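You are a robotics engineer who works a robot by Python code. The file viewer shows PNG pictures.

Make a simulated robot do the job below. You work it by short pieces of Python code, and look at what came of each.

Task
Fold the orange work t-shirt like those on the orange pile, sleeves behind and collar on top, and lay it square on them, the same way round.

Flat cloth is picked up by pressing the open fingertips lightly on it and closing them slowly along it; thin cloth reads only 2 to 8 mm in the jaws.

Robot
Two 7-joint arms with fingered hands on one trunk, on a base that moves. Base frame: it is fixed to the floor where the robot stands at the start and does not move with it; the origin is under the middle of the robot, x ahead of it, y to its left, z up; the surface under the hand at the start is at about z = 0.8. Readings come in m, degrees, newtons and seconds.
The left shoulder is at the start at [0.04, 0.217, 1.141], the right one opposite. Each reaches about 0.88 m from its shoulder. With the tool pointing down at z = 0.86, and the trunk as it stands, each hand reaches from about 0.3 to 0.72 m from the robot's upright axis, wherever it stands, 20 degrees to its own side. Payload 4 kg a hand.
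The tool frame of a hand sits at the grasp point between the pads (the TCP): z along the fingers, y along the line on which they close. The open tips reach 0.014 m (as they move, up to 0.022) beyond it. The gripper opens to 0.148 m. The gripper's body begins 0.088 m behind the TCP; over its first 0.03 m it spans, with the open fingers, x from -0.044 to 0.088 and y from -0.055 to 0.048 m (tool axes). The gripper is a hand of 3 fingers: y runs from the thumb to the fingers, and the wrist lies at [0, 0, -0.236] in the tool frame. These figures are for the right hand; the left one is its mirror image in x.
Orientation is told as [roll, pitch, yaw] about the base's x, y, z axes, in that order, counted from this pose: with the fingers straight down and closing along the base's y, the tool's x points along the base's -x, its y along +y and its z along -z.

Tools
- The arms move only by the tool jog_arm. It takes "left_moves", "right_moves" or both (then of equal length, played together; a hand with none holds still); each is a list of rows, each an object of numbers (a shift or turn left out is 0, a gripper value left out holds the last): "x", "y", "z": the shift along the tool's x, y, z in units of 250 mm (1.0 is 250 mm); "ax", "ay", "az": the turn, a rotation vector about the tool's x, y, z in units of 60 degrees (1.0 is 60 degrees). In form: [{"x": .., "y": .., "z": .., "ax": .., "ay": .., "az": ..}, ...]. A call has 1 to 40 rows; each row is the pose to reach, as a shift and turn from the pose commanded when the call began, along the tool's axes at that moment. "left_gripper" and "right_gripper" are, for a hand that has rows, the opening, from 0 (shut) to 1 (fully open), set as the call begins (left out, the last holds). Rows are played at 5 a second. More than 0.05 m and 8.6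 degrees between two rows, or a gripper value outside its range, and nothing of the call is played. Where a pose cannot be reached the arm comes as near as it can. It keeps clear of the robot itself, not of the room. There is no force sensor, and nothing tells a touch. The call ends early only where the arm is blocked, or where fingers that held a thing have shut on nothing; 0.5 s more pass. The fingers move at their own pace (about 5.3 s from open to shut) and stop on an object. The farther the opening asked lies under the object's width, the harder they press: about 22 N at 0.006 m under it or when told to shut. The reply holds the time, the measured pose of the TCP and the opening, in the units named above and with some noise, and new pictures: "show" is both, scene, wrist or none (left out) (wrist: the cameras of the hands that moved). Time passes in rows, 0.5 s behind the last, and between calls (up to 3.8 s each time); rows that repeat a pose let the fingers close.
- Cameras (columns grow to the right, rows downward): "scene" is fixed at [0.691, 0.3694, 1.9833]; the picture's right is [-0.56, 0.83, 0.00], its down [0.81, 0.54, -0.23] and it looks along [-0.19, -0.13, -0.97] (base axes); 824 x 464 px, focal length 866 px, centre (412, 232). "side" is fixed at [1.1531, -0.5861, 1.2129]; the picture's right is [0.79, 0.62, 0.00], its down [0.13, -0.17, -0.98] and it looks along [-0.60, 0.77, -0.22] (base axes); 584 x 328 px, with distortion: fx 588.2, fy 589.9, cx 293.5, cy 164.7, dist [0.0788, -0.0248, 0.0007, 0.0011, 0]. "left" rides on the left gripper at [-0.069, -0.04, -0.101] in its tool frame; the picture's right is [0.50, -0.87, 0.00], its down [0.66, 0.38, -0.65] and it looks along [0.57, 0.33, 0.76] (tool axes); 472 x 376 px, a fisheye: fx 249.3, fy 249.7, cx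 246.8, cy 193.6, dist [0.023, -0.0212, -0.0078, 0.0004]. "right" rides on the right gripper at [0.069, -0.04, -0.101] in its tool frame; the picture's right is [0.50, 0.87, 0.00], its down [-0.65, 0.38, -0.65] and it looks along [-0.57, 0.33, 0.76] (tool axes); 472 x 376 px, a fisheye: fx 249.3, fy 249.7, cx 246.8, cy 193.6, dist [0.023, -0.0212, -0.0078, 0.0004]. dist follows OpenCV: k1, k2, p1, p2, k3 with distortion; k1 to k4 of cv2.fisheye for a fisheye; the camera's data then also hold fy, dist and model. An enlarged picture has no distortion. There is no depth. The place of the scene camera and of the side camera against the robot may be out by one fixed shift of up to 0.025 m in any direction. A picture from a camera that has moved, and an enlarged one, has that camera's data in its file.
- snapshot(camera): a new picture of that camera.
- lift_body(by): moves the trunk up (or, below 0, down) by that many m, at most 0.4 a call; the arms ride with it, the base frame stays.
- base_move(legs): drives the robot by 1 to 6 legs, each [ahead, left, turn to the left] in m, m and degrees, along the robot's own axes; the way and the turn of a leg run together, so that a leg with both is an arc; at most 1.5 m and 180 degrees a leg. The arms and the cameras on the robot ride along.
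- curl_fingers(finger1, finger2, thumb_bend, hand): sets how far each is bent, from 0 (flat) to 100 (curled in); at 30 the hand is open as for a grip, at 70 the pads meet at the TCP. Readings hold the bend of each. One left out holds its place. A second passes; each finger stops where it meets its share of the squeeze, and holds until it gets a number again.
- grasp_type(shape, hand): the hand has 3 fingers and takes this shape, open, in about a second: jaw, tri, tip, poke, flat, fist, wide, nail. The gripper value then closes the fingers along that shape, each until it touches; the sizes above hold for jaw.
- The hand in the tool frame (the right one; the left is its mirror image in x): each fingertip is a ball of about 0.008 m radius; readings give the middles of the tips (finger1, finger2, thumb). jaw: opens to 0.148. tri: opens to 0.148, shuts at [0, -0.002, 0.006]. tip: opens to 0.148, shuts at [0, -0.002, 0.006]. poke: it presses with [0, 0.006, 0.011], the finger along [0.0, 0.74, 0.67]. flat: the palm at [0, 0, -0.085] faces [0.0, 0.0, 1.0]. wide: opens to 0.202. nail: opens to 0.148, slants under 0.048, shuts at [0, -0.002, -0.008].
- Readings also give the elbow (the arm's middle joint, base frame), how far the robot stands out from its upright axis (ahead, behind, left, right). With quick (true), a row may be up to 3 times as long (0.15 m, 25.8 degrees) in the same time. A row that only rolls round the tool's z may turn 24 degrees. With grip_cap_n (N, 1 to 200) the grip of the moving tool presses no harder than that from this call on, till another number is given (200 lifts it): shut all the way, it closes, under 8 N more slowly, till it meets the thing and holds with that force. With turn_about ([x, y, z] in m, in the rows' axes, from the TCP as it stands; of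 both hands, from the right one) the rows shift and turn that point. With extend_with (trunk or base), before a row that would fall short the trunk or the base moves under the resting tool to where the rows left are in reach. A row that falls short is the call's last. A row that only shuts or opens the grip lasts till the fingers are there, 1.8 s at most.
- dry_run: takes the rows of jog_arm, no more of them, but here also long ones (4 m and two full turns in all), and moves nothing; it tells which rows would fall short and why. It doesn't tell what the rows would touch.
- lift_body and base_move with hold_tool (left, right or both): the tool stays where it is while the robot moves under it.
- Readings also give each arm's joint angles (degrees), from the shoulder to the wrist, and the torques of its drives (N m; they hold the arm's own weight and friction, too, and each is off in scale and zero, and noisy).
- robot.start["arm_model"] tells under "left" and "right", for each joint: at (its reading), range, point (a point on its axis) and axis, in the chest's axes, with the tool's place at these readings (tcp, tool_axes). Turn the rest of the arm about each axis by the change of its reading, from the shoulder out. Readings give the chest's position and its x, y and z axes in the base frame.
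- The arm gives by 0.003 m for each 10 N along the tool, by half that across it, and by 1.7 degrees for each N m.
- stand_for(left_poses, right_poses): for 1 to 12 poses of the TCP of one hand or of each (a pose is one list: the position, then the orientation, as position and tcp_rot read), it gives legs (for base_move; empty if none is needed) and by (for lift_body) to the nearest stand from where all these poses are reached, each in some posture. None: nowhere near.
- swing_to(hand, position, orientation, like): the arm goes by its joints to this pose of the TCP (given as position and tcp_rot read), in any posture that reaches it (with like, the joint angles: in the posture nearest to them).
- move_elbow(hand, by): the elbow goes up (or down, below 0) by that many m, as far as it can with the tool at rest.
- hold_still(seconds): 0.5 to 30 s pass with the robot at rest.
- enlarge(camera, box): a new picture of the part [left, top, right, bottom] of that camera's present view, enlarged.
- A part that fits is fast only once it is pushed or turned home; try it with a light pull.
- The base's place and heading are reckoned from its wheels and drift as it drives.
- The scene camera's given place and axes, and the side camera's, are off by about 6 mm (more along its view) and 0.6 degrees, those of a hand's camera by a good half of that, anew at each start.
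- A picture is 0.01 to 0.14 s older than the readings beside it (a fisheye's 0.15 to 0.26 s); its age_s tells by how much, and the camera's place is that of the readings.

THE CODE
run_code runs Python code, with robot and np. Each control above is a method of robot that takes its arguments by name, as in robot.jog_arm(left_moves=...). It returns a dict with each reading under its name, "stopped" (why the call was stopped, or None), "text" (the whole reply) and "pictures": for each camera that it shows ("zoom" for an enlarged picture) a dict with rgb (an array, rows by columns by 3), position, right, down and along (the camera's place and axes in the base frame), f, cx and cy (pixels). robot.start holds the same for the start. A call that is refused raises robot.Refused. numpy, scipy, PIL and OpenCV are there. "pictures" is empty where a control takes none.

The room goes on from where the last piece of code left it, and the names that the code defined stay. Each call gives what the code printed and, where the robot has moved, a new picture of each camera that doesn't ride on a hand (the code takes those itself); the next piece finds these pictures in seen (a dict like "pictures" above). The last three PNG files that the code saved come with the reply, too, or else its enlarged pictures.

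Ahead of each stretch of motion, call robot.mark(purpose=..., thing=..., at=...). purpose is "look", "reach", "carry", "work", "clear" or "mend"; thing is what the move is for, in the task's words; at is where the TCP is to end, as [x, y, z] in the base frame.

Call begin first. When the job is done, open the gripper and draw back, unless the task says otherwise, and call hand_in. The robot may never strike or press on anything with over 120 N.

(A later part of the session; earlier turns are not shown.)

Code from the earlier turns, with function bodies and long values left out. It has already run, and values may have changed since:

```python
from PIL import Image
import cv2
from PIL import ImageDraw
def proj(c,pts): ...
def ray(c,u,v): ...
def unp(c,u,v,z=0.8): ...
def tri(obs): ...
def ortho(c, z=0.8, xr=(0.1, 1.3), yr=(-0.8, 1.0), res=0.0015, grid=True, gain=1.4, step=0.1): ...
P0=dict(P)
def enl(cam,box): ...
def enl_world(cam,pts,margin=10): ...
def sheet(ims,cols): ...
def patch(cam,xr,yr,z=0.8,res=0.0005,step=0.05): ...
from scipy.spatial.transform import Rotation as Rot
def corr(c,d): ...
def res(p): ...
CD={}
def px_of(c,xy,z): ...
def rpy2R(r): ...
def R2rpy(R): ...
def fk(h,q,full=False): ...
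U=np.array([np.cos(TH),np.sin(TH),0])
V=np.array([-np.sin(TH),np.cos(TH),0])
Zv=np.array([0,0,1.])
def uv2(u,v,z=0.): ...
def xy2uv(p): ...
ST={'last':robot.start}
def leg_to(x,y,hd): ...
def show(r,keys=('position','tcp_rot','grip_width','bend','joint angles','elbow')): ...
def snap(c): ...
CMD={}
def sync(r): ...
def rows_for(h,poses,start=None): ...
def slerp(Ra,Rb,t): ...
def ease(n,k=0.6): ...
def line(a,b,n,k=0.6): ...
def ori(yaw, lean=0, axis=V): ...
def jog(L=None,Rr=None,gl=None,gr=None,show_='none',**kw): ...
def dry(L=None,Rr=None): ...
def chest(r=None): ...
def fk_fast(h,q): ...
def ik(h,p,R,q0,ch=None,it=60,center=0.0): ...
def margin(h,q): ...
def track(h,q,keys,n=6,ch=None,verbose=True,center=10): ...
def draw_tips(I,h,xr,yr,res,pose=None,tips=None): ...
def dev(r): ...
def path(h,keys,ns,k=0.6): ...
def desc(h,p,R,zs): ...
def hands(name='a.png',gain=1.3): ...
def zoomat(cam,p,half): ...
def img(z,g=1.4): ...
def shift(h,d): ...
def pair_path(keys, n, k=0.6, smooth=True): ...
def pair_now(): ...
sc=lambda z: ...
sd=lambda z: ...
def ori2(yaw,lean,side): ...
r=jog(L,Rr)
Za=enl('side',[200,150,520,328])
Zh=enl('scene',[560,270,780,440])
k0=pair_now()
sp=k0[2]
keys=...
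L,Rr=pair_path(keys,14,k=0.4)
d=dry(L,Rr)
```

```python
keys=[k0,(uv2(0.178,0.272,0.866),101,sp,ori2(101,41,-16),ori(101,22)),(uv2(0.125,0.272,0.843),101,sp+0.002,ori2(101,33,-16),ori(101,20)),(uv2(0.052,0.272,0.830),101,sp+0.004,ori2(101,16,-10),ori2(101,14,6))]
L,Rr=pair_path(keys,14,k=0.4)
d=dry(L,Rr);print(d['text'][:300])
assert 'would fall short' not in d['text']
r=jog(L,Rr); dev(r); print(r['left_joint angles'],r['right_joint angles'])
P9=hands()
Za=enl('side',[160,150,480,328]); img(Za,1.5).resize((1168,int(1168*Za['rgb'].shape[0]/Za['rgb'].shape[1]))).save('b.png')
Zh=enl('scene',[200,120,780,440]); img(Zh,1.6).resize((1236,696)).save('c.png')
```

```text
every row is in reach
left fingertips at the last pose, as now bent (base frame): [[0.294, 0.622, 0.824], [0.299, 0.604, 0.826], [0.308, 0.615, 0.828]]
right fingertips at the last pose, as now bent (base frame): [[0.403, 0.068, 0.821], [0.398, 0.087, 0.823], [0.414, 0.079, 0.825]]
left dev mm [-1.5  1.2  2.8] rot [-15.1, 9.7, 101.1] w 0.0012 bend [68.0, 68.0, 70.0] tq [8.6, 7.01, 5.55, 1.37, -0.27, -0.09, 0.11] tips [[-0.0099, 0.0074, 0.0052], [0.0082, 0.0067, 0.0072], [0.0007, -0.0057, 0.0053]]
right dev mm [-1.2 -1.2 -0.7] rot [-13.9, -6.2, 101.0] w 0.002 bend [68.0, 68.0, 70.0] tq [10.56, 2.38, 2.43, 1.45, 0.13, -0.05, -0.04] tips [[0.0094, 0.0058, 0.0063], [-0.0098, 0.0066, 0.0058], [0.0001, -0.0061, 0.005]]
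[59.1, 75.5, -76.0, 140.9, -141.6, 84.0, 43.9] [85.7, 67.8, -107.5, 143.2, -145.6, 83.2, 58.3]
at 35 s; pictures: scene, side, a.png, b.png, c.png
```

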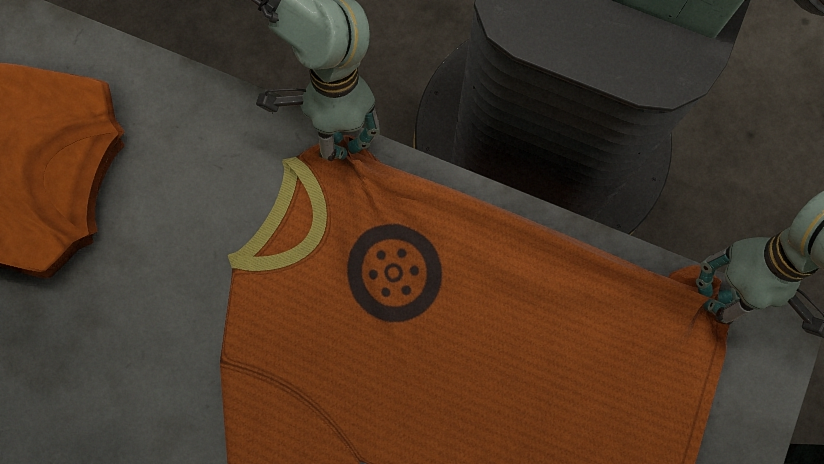

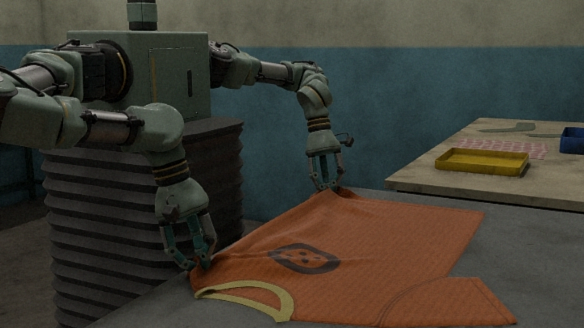

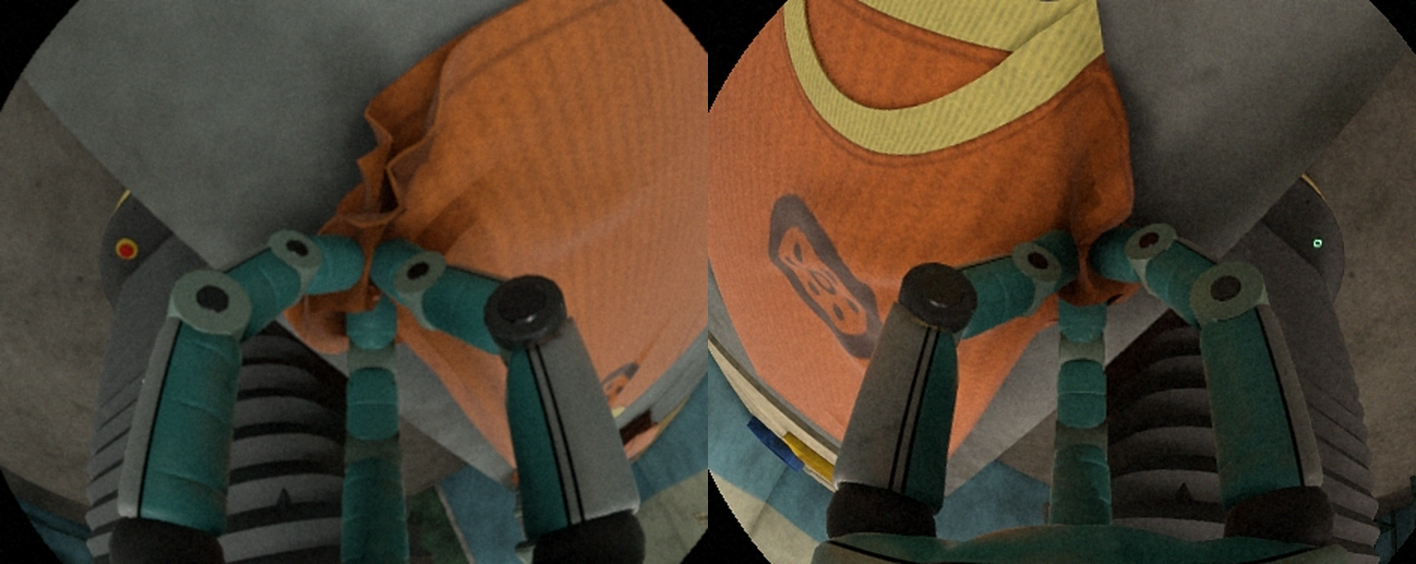

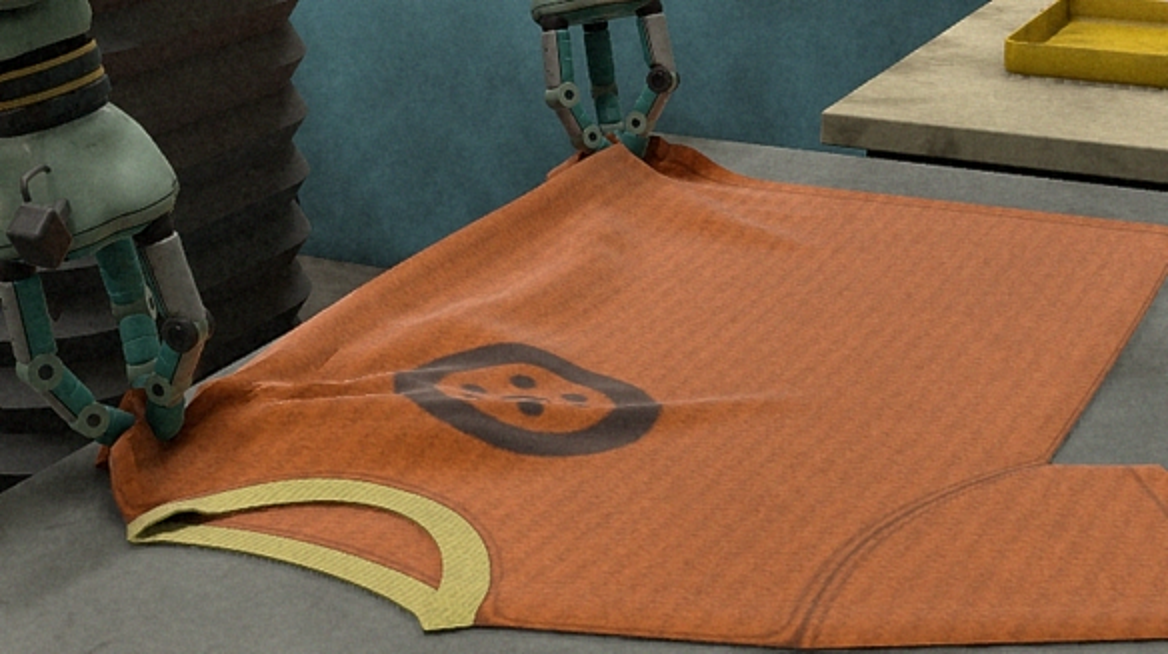

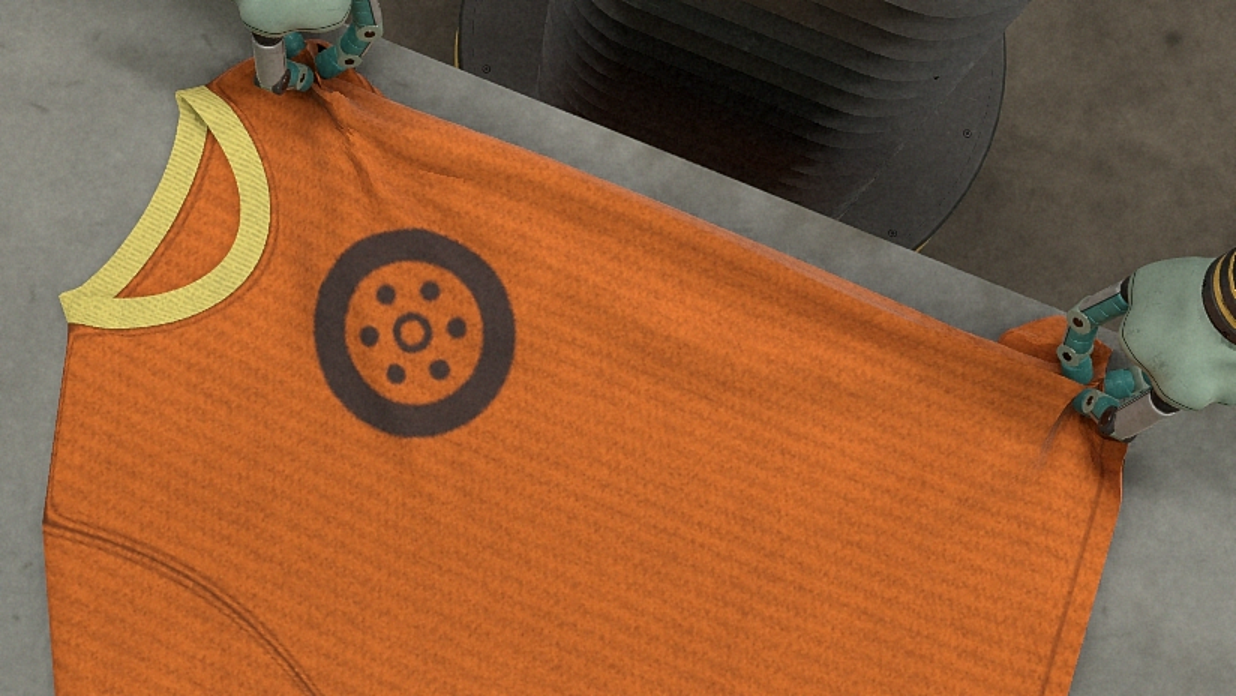

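```python
Zh=enl('scene',[640,240,770,340]); img(Zh,1.8).save('a.png')
Zj=enl('left',[140,60,330,270]); img(Zj,1.4).resize((900,900),Image.LANCZOS).save('b.png')
Zi=enl('side',[285,165,385,222]); img(Zi,1.6).resize((1168,656)).save('c.png')
```

```text
at 35 s; pictures: a.png, b.png, c.png
```

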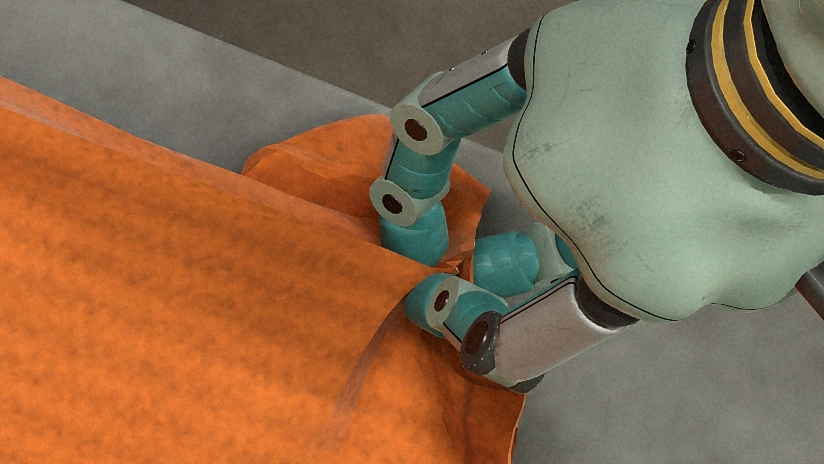

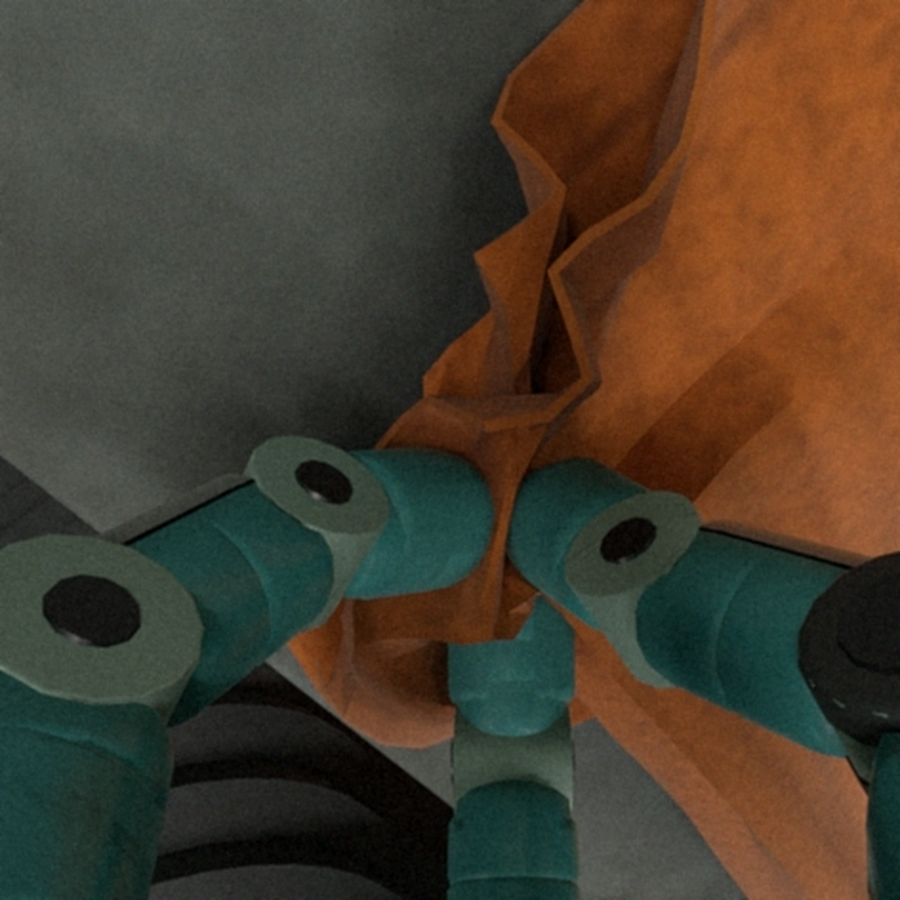

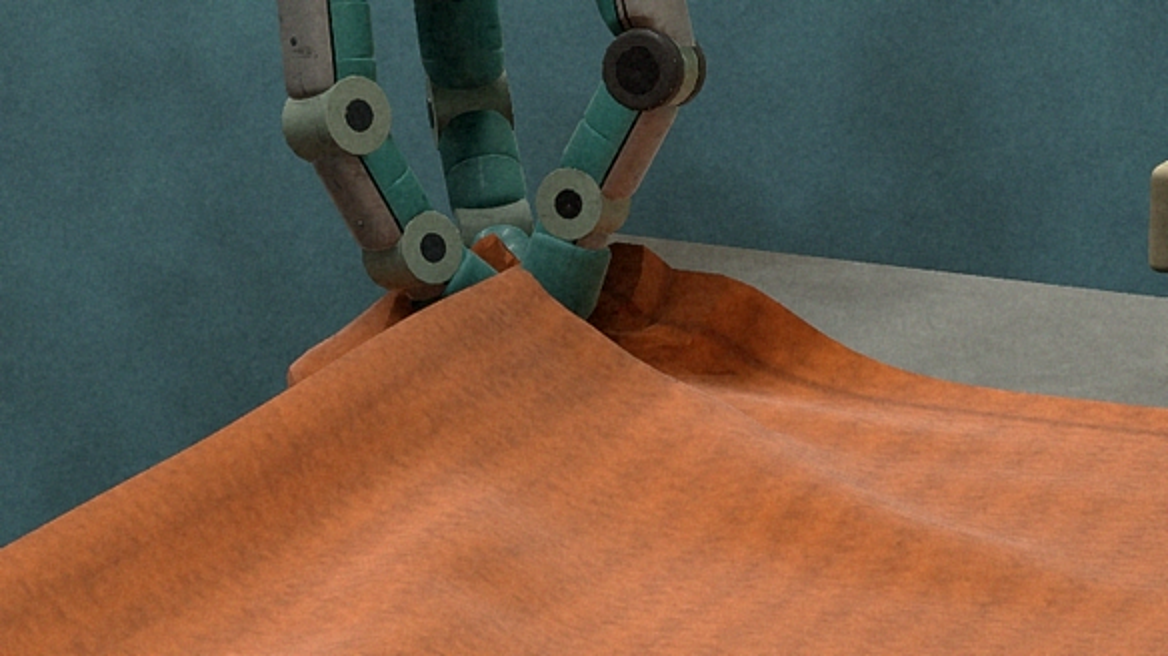

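```python
k0=pair_now(); sp=k0[2]
robot.mark(purpose='clear',thing='orange work t-shirt, near fold',at=[float(x) for x in uv2(0.06,-0.02,0.88)])
keys=[k0,(uv2(0.052,0.272,0.834),101,sp+0.036,ori2(101,13,-7),ori2(101,12,4))]
L,Rr=pair_path(keys,8,k=0.0)
k1=keys[-1]
L2,R2=pair_path([k1,(uv2(0.07,0.272,0.89),101,sp+0.05,ori2(101,8,-3),ori2(101,8,2))],5,k=0.3)
d=dry(L+L2,Rr+R2);print(d['text'][:200])
assert 'would fall short' not in d['text']
r=jog(L+L2,Rr+R2,gl=0.4,gr=0.4); dev(r)
P10=hands()
Za=enl('side',[160,150,480,328]); img(Za,1.5).resize((1168,int(1168*Za['rgb'].shape[0]/Za['rgb'].shape[1]))).save('b.png')
Zh=enl('scene',[200,120,780,440]); img(Zh,1.6).resize((1236,696)).save('c.png')
```

```text
every row is in reach
left fingertips at the last pose, as now bent (base frame): [[0.307, 0.65, 0.886], [0.312, 0.633, 0.885], [0.322, 0.643, 0.887]]
right fingertips at the last pose, as now bent (b
left dev mm [-0.9  0.7  3. ] rot [-7.2, 2.8, 101.0] w 0.0601 bend [54.0, 54.0, 54.0] tq [11.24, 3.25, 6.81, 0.09, -0.13, 0.01, 0.01] tips [[-0.0334, 0.0187, 0.0052], [0.0329, 0.0193, 0.006], [-0.0003, -0.0378, 0.0057]]
right dev mm [-1.5 -1.2 -0.2] rot [-7.9, -2.2, 100.9] w 0.0608 bend [54.0, 54.0, 53.0] tq [11.62, -3.0, 3.78, 0.15, -0.25, -0.06, 0.04] tips [[0.0327, 0.0194, 0.0064], [-0.0327, 0.0192, 0.006], [-0.0002, -0.0377, 0.0059]]
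at 38 s; pictures: scene, side, a.png, b.png, c.png
```

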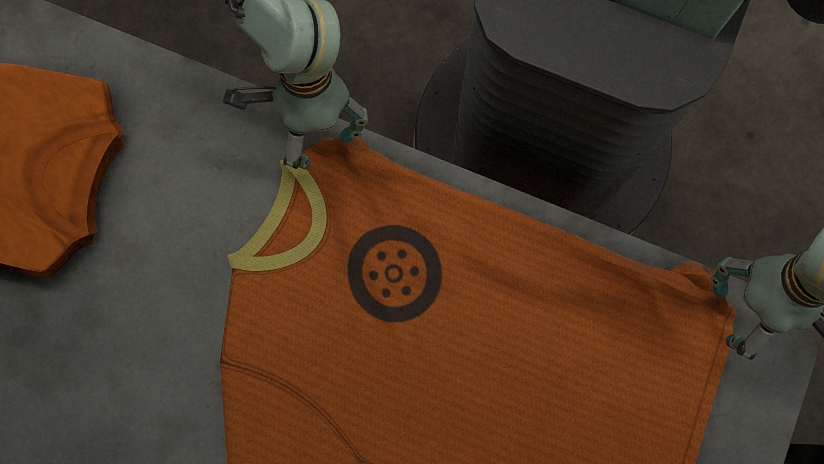

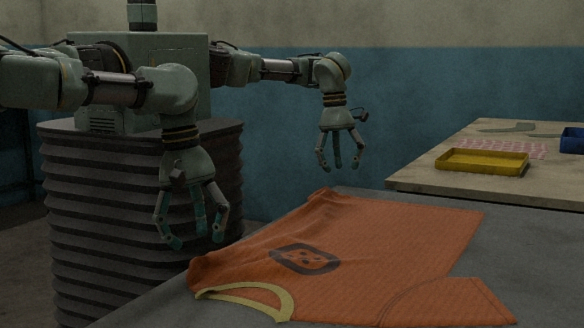

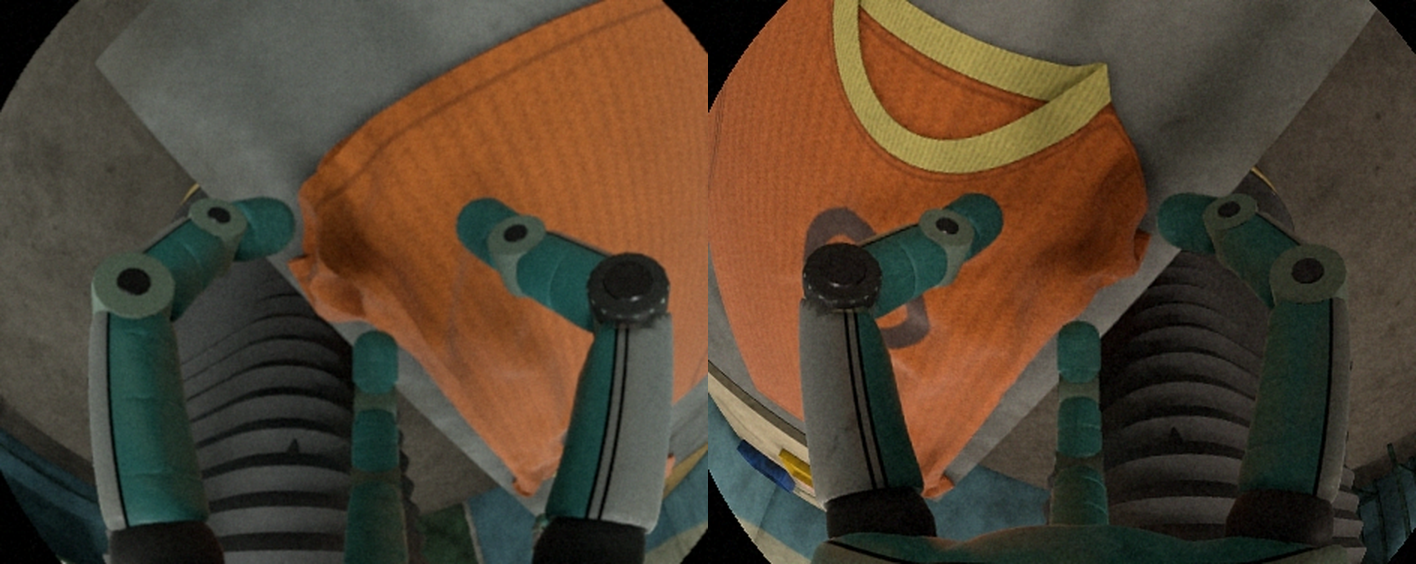

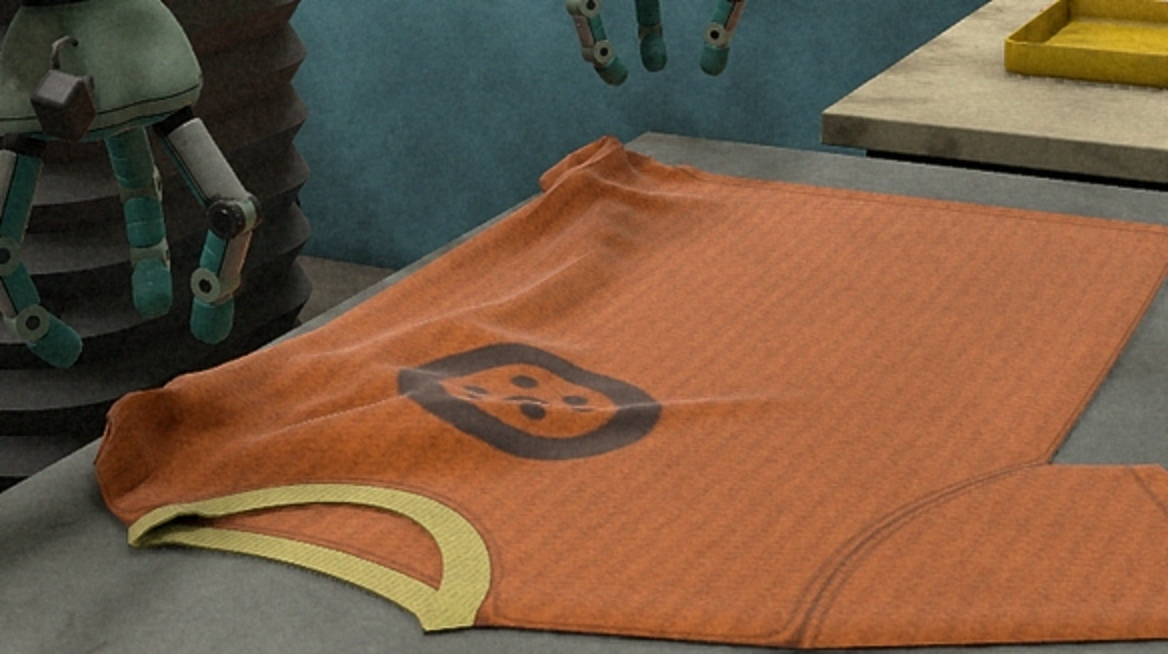

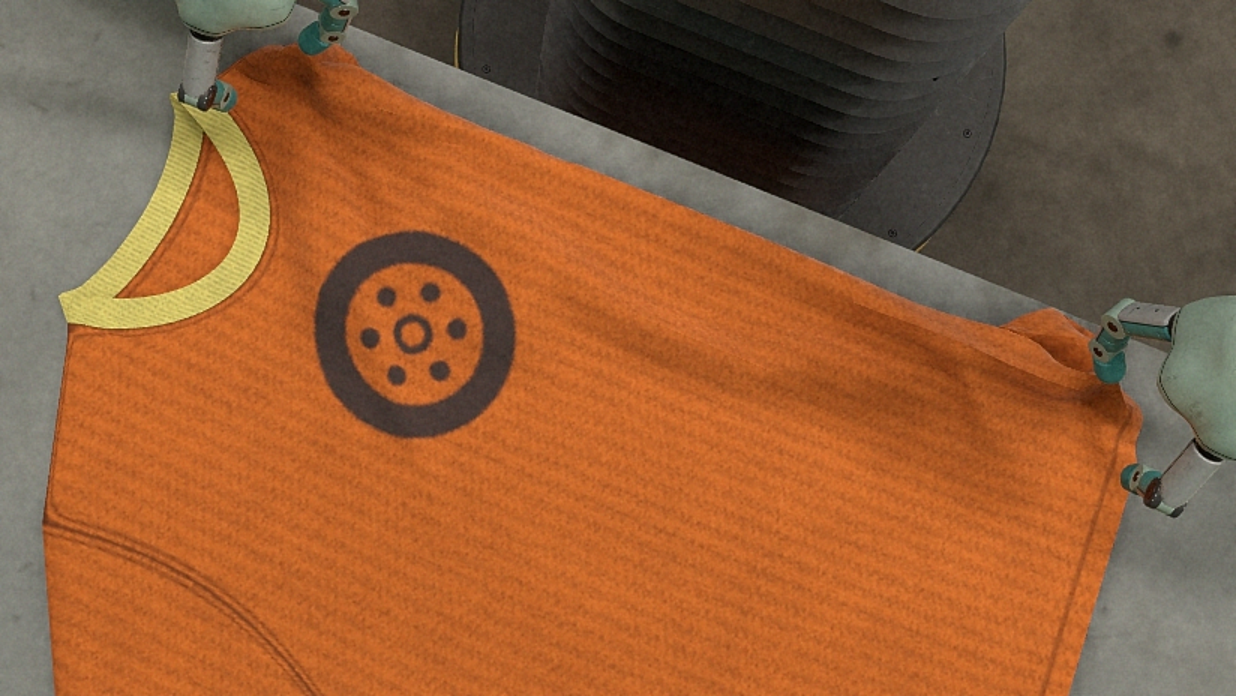

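```python
def orthoUV(c,z=0.807,ur=(-0.03,0.62),vr=(-0.15,0.72),res=0.0008,gain=1.4,step=0.05):
    us=np.arange(ur[1],ur[0],-res); vs=np.arange(vr[1],vr[0],-res)
    Vv,Uu=np.meshgrid(vs,us)
    W=(0.362+Uu)[...,None]*U+Vv[...,None]*V+z*Zv
    uv=proj(c,W).astype(np.float32)
    im=cv2.remap(c['rgb'],uv[...,0],uv[...,1],cv2.INTER_CUBIC)
    I=Image.fromarray(np.clip(im.astype(float)*gain,0,255).astype(np.uint8)); D=ImageDraw.Draw(I,'RGBA')
    for x in np.arange(np.ceil(ur[0]/step)*step,ur[1],step):
        r=(ur[1]-x)/res; D.line([(0,r),(I.width,r)],fill=(0,255,255,60)); D.text((2,r+1),f'{x:.2f}',fill=(255,255,255,255))
    for y in np.arange(np.ceil(vr[0]/step)*step,vr[1],step):
        q=(vr[1]-y)/res; D.line([(q,0),(q,I.height)],fill=(0,255,255,60)); D.text((q+2,2),f'{y:.2f}',fill=(255,255,255,255))
    return I
orthoUV(sc(snap('scene'))).save('a.png')
orthoUV(sd(snap('side'))).save('b.png')
sheet([orthoUV(P10['left'],ur=(-0.03,0.3),vr=(0.4,0.7),res=0.0005,z=0.81),orthoUV(P10['right'],ur=(-0.03,0.3),vr=(-0.12,0.2),res=0.0005,z=0.81)],2).save('c.png')
```

```text
at 38 s; pictures: a.png, b.png, c.png
```

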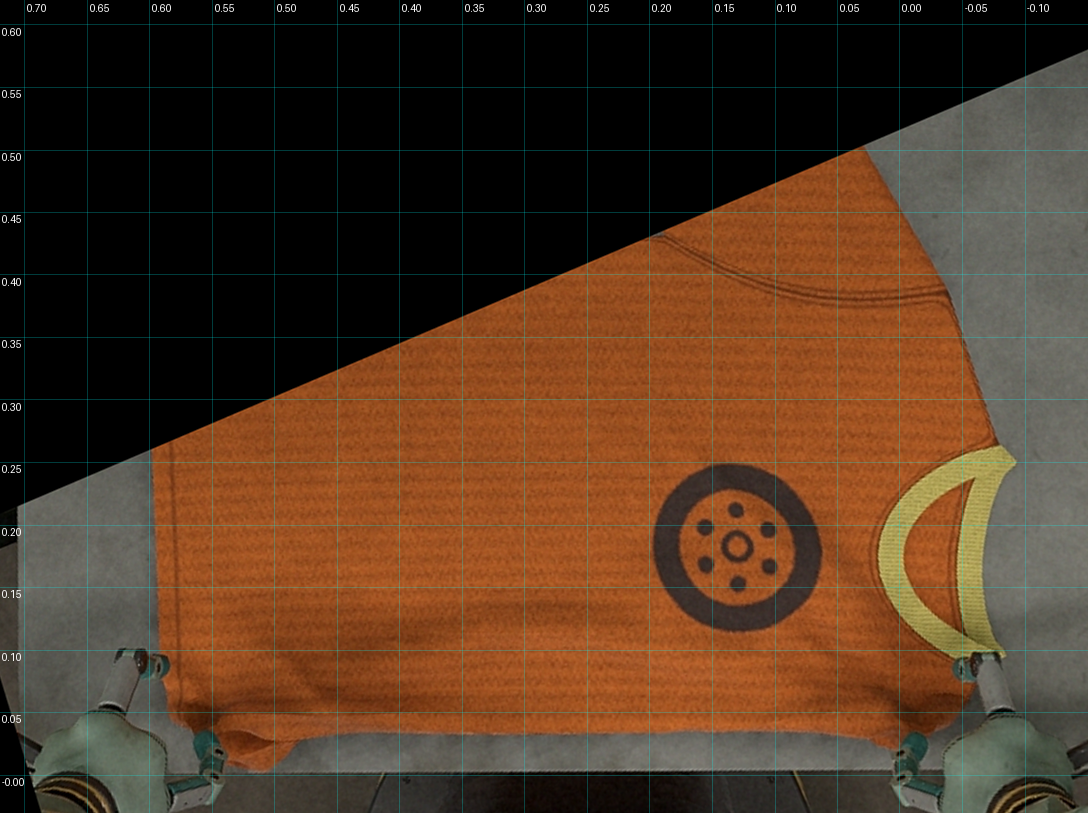

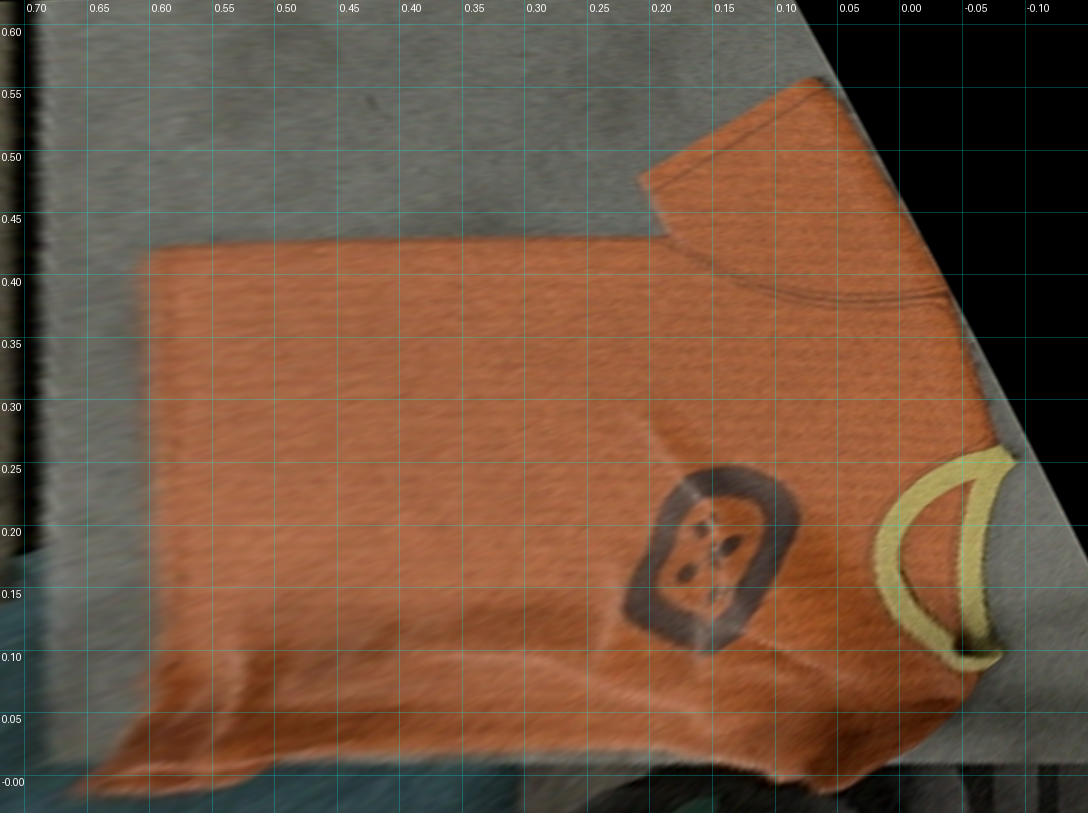

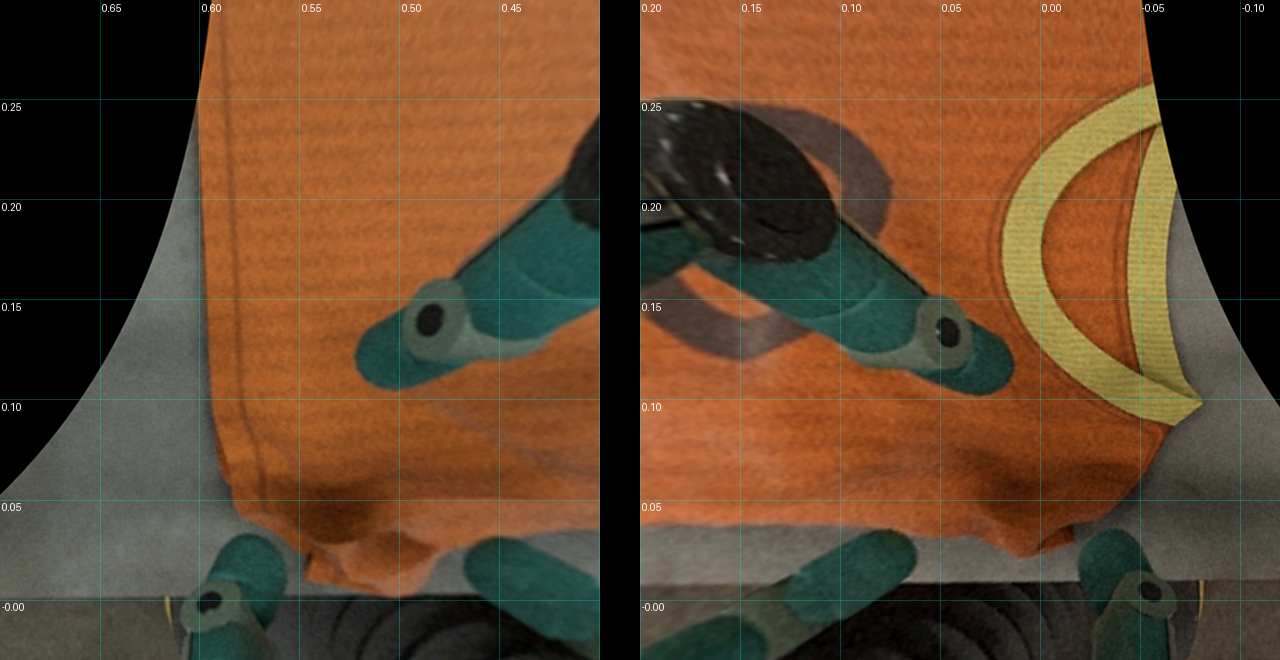

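```python
sync(ST['last'])
GL=(uv2(0.317,0.5975,0.862),ori(71)); GR=(uv2(0.317,-0.0495,0.862),ori(131))
n=11
L=[(p+np.array([0,0,0.015*np.sin(np.pi*t)]),R) for (p,R),t in zip(line(CMD['left'],GL,n),ease(n))]
Rr=[(p+np.array([0,0,0.015*np.sin(np.pi*t)]),R) for (p,R),t in zip(line(CMD['right'],GR,n),ease(n))]
fut=[(0.317,0.815,0),(0.22,0.98,0),(0.08,1.045,0),(0.22,0.90,-22),(0.30,0.84,-8),(0.355,0.828,0)]
d=dry(L+[(uv2(u,0.585,z),ori(71,a)) for u,z,a in fut],Rr+[(uv2(u,-0.037,z),ori(131,a)) for u,z,a in fut]);print(d['text'][:600])
d=dry(L,Rr)
assert 'would fall short' not in d['text']
robot.mark(purpose='reach',thing='orange work t-shirt, far fold line at shoulder and hem',at=[float(x) for x in uv2(0.317,-0.0495,0.815)])
r=jog(L,Rr,gl=0.35,gr=0.35); dev(r); print(r['left_joint angles'],r['right_joint angles'])
P11={c:snap(c) for c in ('left','right')}
def tipsUV(I,h,ur,vr,res,pose=None):
    r=ST['last'];p,R=pose or (np.array(r[h+'_position']),rpy2R(r[h+'_tcp_rot'])); D=ImageDraw.Draw(I)
    for t in r[h+'_fingertips']:
        w=xy2uv(p+R@np.array(t)); q=((vr[1]-w[1])/res,(ur[1]-w[0])/res); rr=0.008/res
        D.ellipse([q[0]-rr,q[1]-rr,q[0]+rr,q[1]+rr],outline=(255,255,255))
    return I
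def tipview(Q,z=0.806,half=0.16,name='a.png',res=0.0005):
    A=[]
    for h in ('left','right'):
        u,v=xy2uv(CMD[h][0]); ur=(u-half,u+half);vr=(v-half,v+half)
        A.append(tipsUV(orthoUV(Q[h],z=z,ur=ur,vr=vr,res=res),h,ur,vr,res))
    sheet(A,2).save(name)
tipview(P11)
```

```text
every row is in reach
left fingertips at the last pose, as now bent (base frame): [[0.585, 0.748, 0.821], [0.564, 0.686, 0.821], [0.629, 0.698, 0.821]]
right fingertips at the last pose, as now bent (base frame): [[0.719, 0.063, 0.823], [0.676, 0.113, 0.822], [0.74, 0.125, 0.822]]
left dev mm [-0.  -0.6 -0.3] rot [0.3, 0.1, 71.0] w 0.0519 bend [56.0, 56.0, 56.0] tq [20.27, 1.44, 6.42, 0.4, -0.14, -0.07, 0.12] tips [[-0.029, 0.0171, 0.0056], [0.0288, 0.0165, 0.0057], [0.0003, -0.0338, 0.0057]]
right dev mm [0.2 0.3 0.5] rot [0.0, -0.1, 130.9] w 0.053 bend [56.0, 56.0, 55.0] tq [22.32, 0.58, 3.38, -1.35, 0.01, -0.14, 0.0] tips [[0.0288, 0.0169, 0.0054], [-0.0292, 0.0173, 0.0067], [-0.0001, -0.0339, 0.0066]]
[84.9, 37.0, -87.7, 59.3, -126.6, 105.9, -41.6] [95.0, 35.1, -110.0, 63.0, -105.4, 91.5, -30.9]
at 41 s; pictures: scene, side, a.png
```

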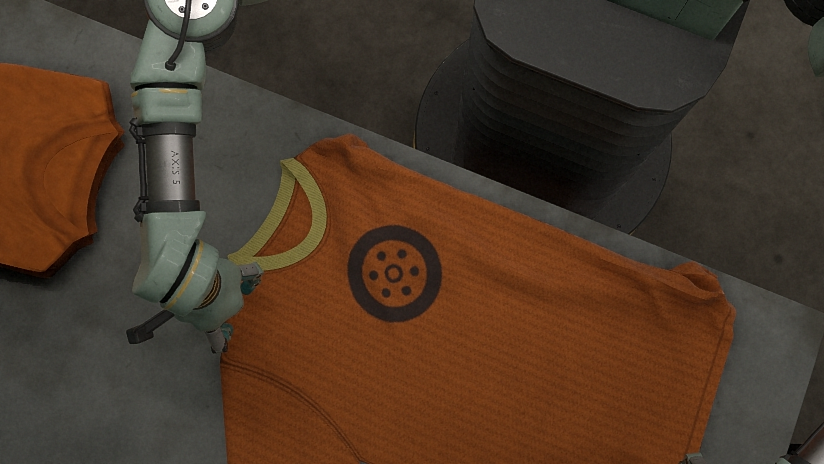

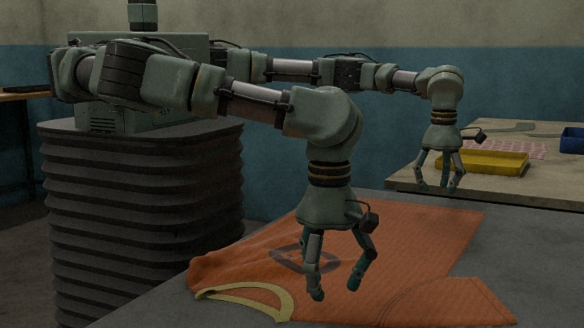

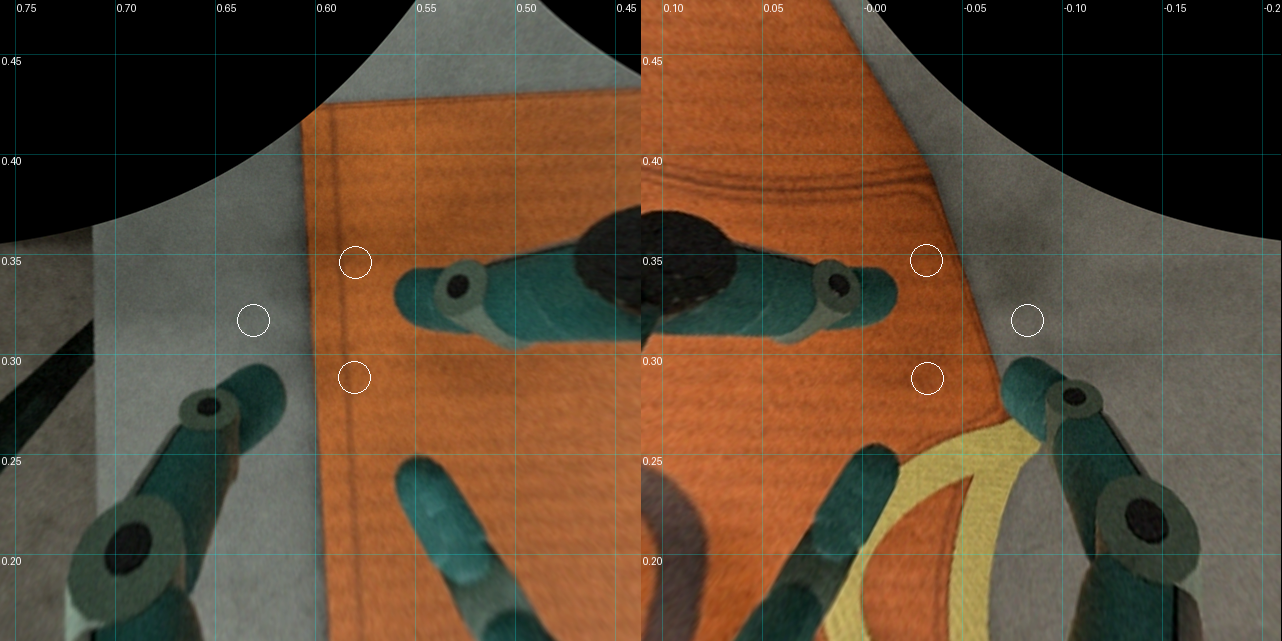

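```python
zs=[0.853,0.840,0.828,0.821,0.817,0.8143]
r=jog(desc('left',uv2(0.317,0.5975),ori(71),zs),desc('right',uv2(0.318,-0.047),ori(131),zs)); dev(r)
dz=[r[h+'_position'][2]-CMD[h][0][2] for h in ('left','right')]
if min(dz)>0.0009:
    L=line(CMD['left'],shift('left',-0.012*V),8,0); Rr=line(CMD['right'],shift('right',0.012*V),8,0)
    L+=[L[-1]]*3; Rr+=[Rr[-1]]*3
    r=jog(L,Rr,gl=0.0,gr=0.0); dev(r)
P12=hands()
sheet([img(zoomat('side',CMD[h][0],60)) for h in ('left','right')],2).save('b.png')
```

```text
left dev mm [1.1 0.  2.1] rot [0.1, 0.2, 71.1] w 0.0523 bend [56.0, 56.0, 56.0] tq [17.49, 0.92, 4.69, 0.0, -0.1, -0.1, 0.04] tips [[-0.029, 0.0171, 0.0056], [0.0288, 0.0165, 0.0057], [0.0003, -0.0338, 0.0057]]
right dev mm [ 0.3 -0.7  1.6] rot [-0.1, -0.2, 130.8] w 0.0534 bend [56.0, 57.0, 55.0] tq [19.31, -0.08, 2.38, -1.94, 0.12, -0.14, -0.07] tips [[0.0288, 0.0169, 0.0054], [-0.0302, 0.0175, 0.0049], [-0.0001, -0.0339, 0.0066]]
left dev mm [ 1.9 -0.9  2.8] rot [0.0, 0.1, 71.0] w 0.0 bend [69.0, 69.0, 70.0] tq [16.81, 2.19, 4.55, 0.27, -0.19, 0.1, 0.1] tips [[-0.007, 0.0052, 0.007], [0.0093, 0.0058, 0.0056], [-0.0004, -0.0075, 0.0065]]
right dev mm [1.2 0.3 2.7] rot [-0.2, -0.1, 130.8] w 0.0 bend [68.0, 68.0, 70.0] tq [18.74, 0.65, 2.06, -1.66, -0.19, -0.05, 0.02] tips [[0.0078, 0.0074, 0.0068], [-0.0094, 0.0065, 0.006], [0.0, -0.0078, 0.0054]]
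Traceback (most recent call last):
  File "code32", line 10, in <module>
    sheet([img(zoomat('side',CMD[h][0],60)) for h in ('left','right')],2).save('b.png')
               ~~~~~~^^^^^^^^^^^^^^^^^^^^^
  File "code16", line 23, in zoomat
    u,v=proj(c,np.array(p)); return enl(cam,[int(u-half),int(v-half*0.56),int(u+half),int(v+half*0.56)])
                                    ~~~^^^^^^^^^^^^^^^^^^^^^^^^^^^^^^^^^^^^^^^^^^^^^^^^^^^^^^^^^^^^^^^^^
  File "code5", line 3, in enl
    return robot.enlarge(camera=cam,box=box)['pictures']['zoom']
           ~~~~~~~~~~~~~^^^^^^^^^^^^^^^^^^^^
Refused: 344 is not a number from 0 to 328
at 47 s; pictures: scene, side, a.png
```

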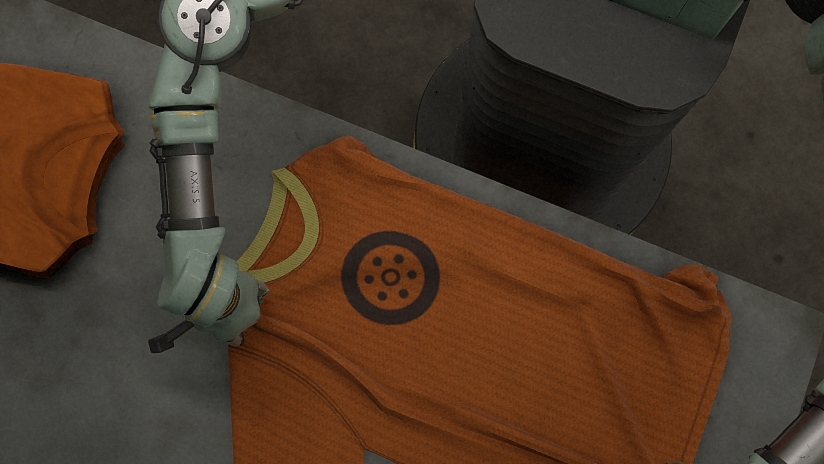

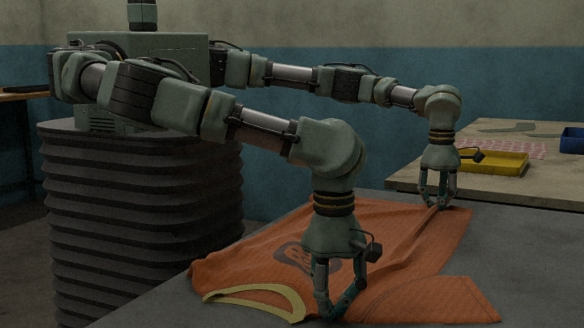

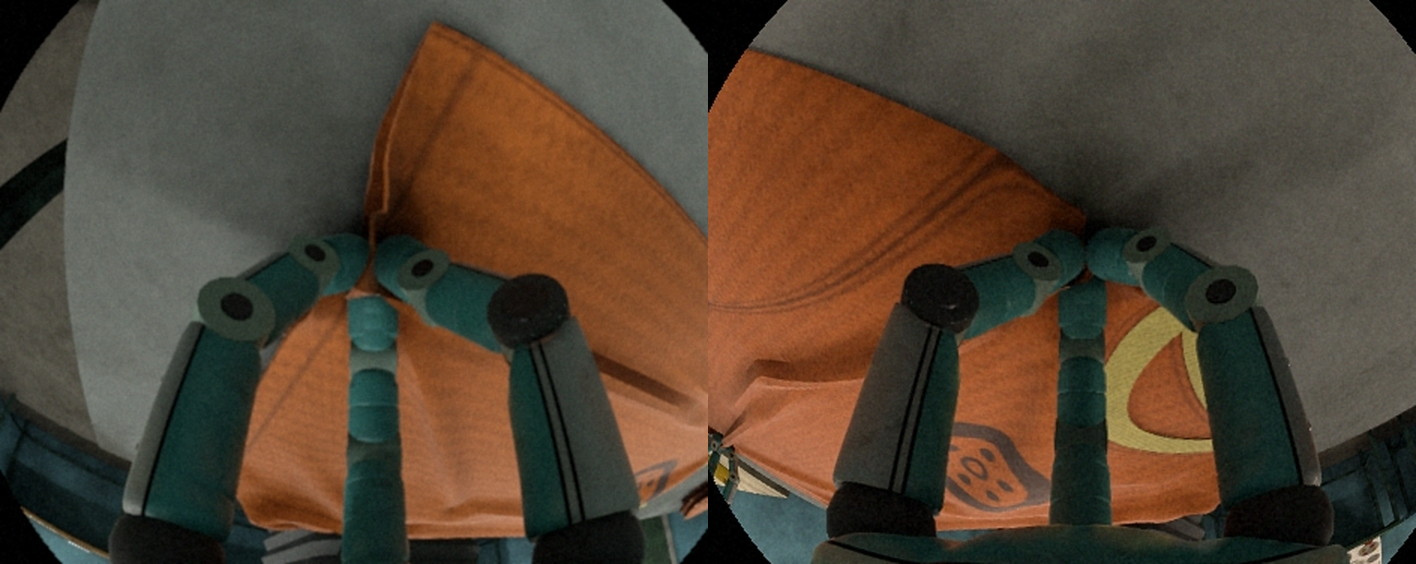

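```python
def zoomat(cam,p,half):
    c=corr(P0[cam],CD[cam]) if cam in('scene','side') else snap(cam)
    u,v=proj(c,np.array(p)); H,W=c['rgb'].shape[:2]; hv=half*0.56
    u=np.clip(u,half,W-half);v=np.clip(v,hv,H-hv)
    return enl(cam,[int(u-half),int(v-hv),int(u+half),int(v+hv)])
def tipzoom(name='a.png'):
    sheet([img(enl(h,[195,120,300,230]),1.7).resize((700,700),Image.LANCZOS) for h in ('left','right')],2).save(name)
tipzoom()
sheet([img(zoomat('side',CMD[h][0],50),1.8) for h in ('left','right')],2).save('b.png')
orthoUV(sc(snap('scene'))).save('c.png')
```

```text
at 47 s; pictures: a.png, b.png, c.png
```

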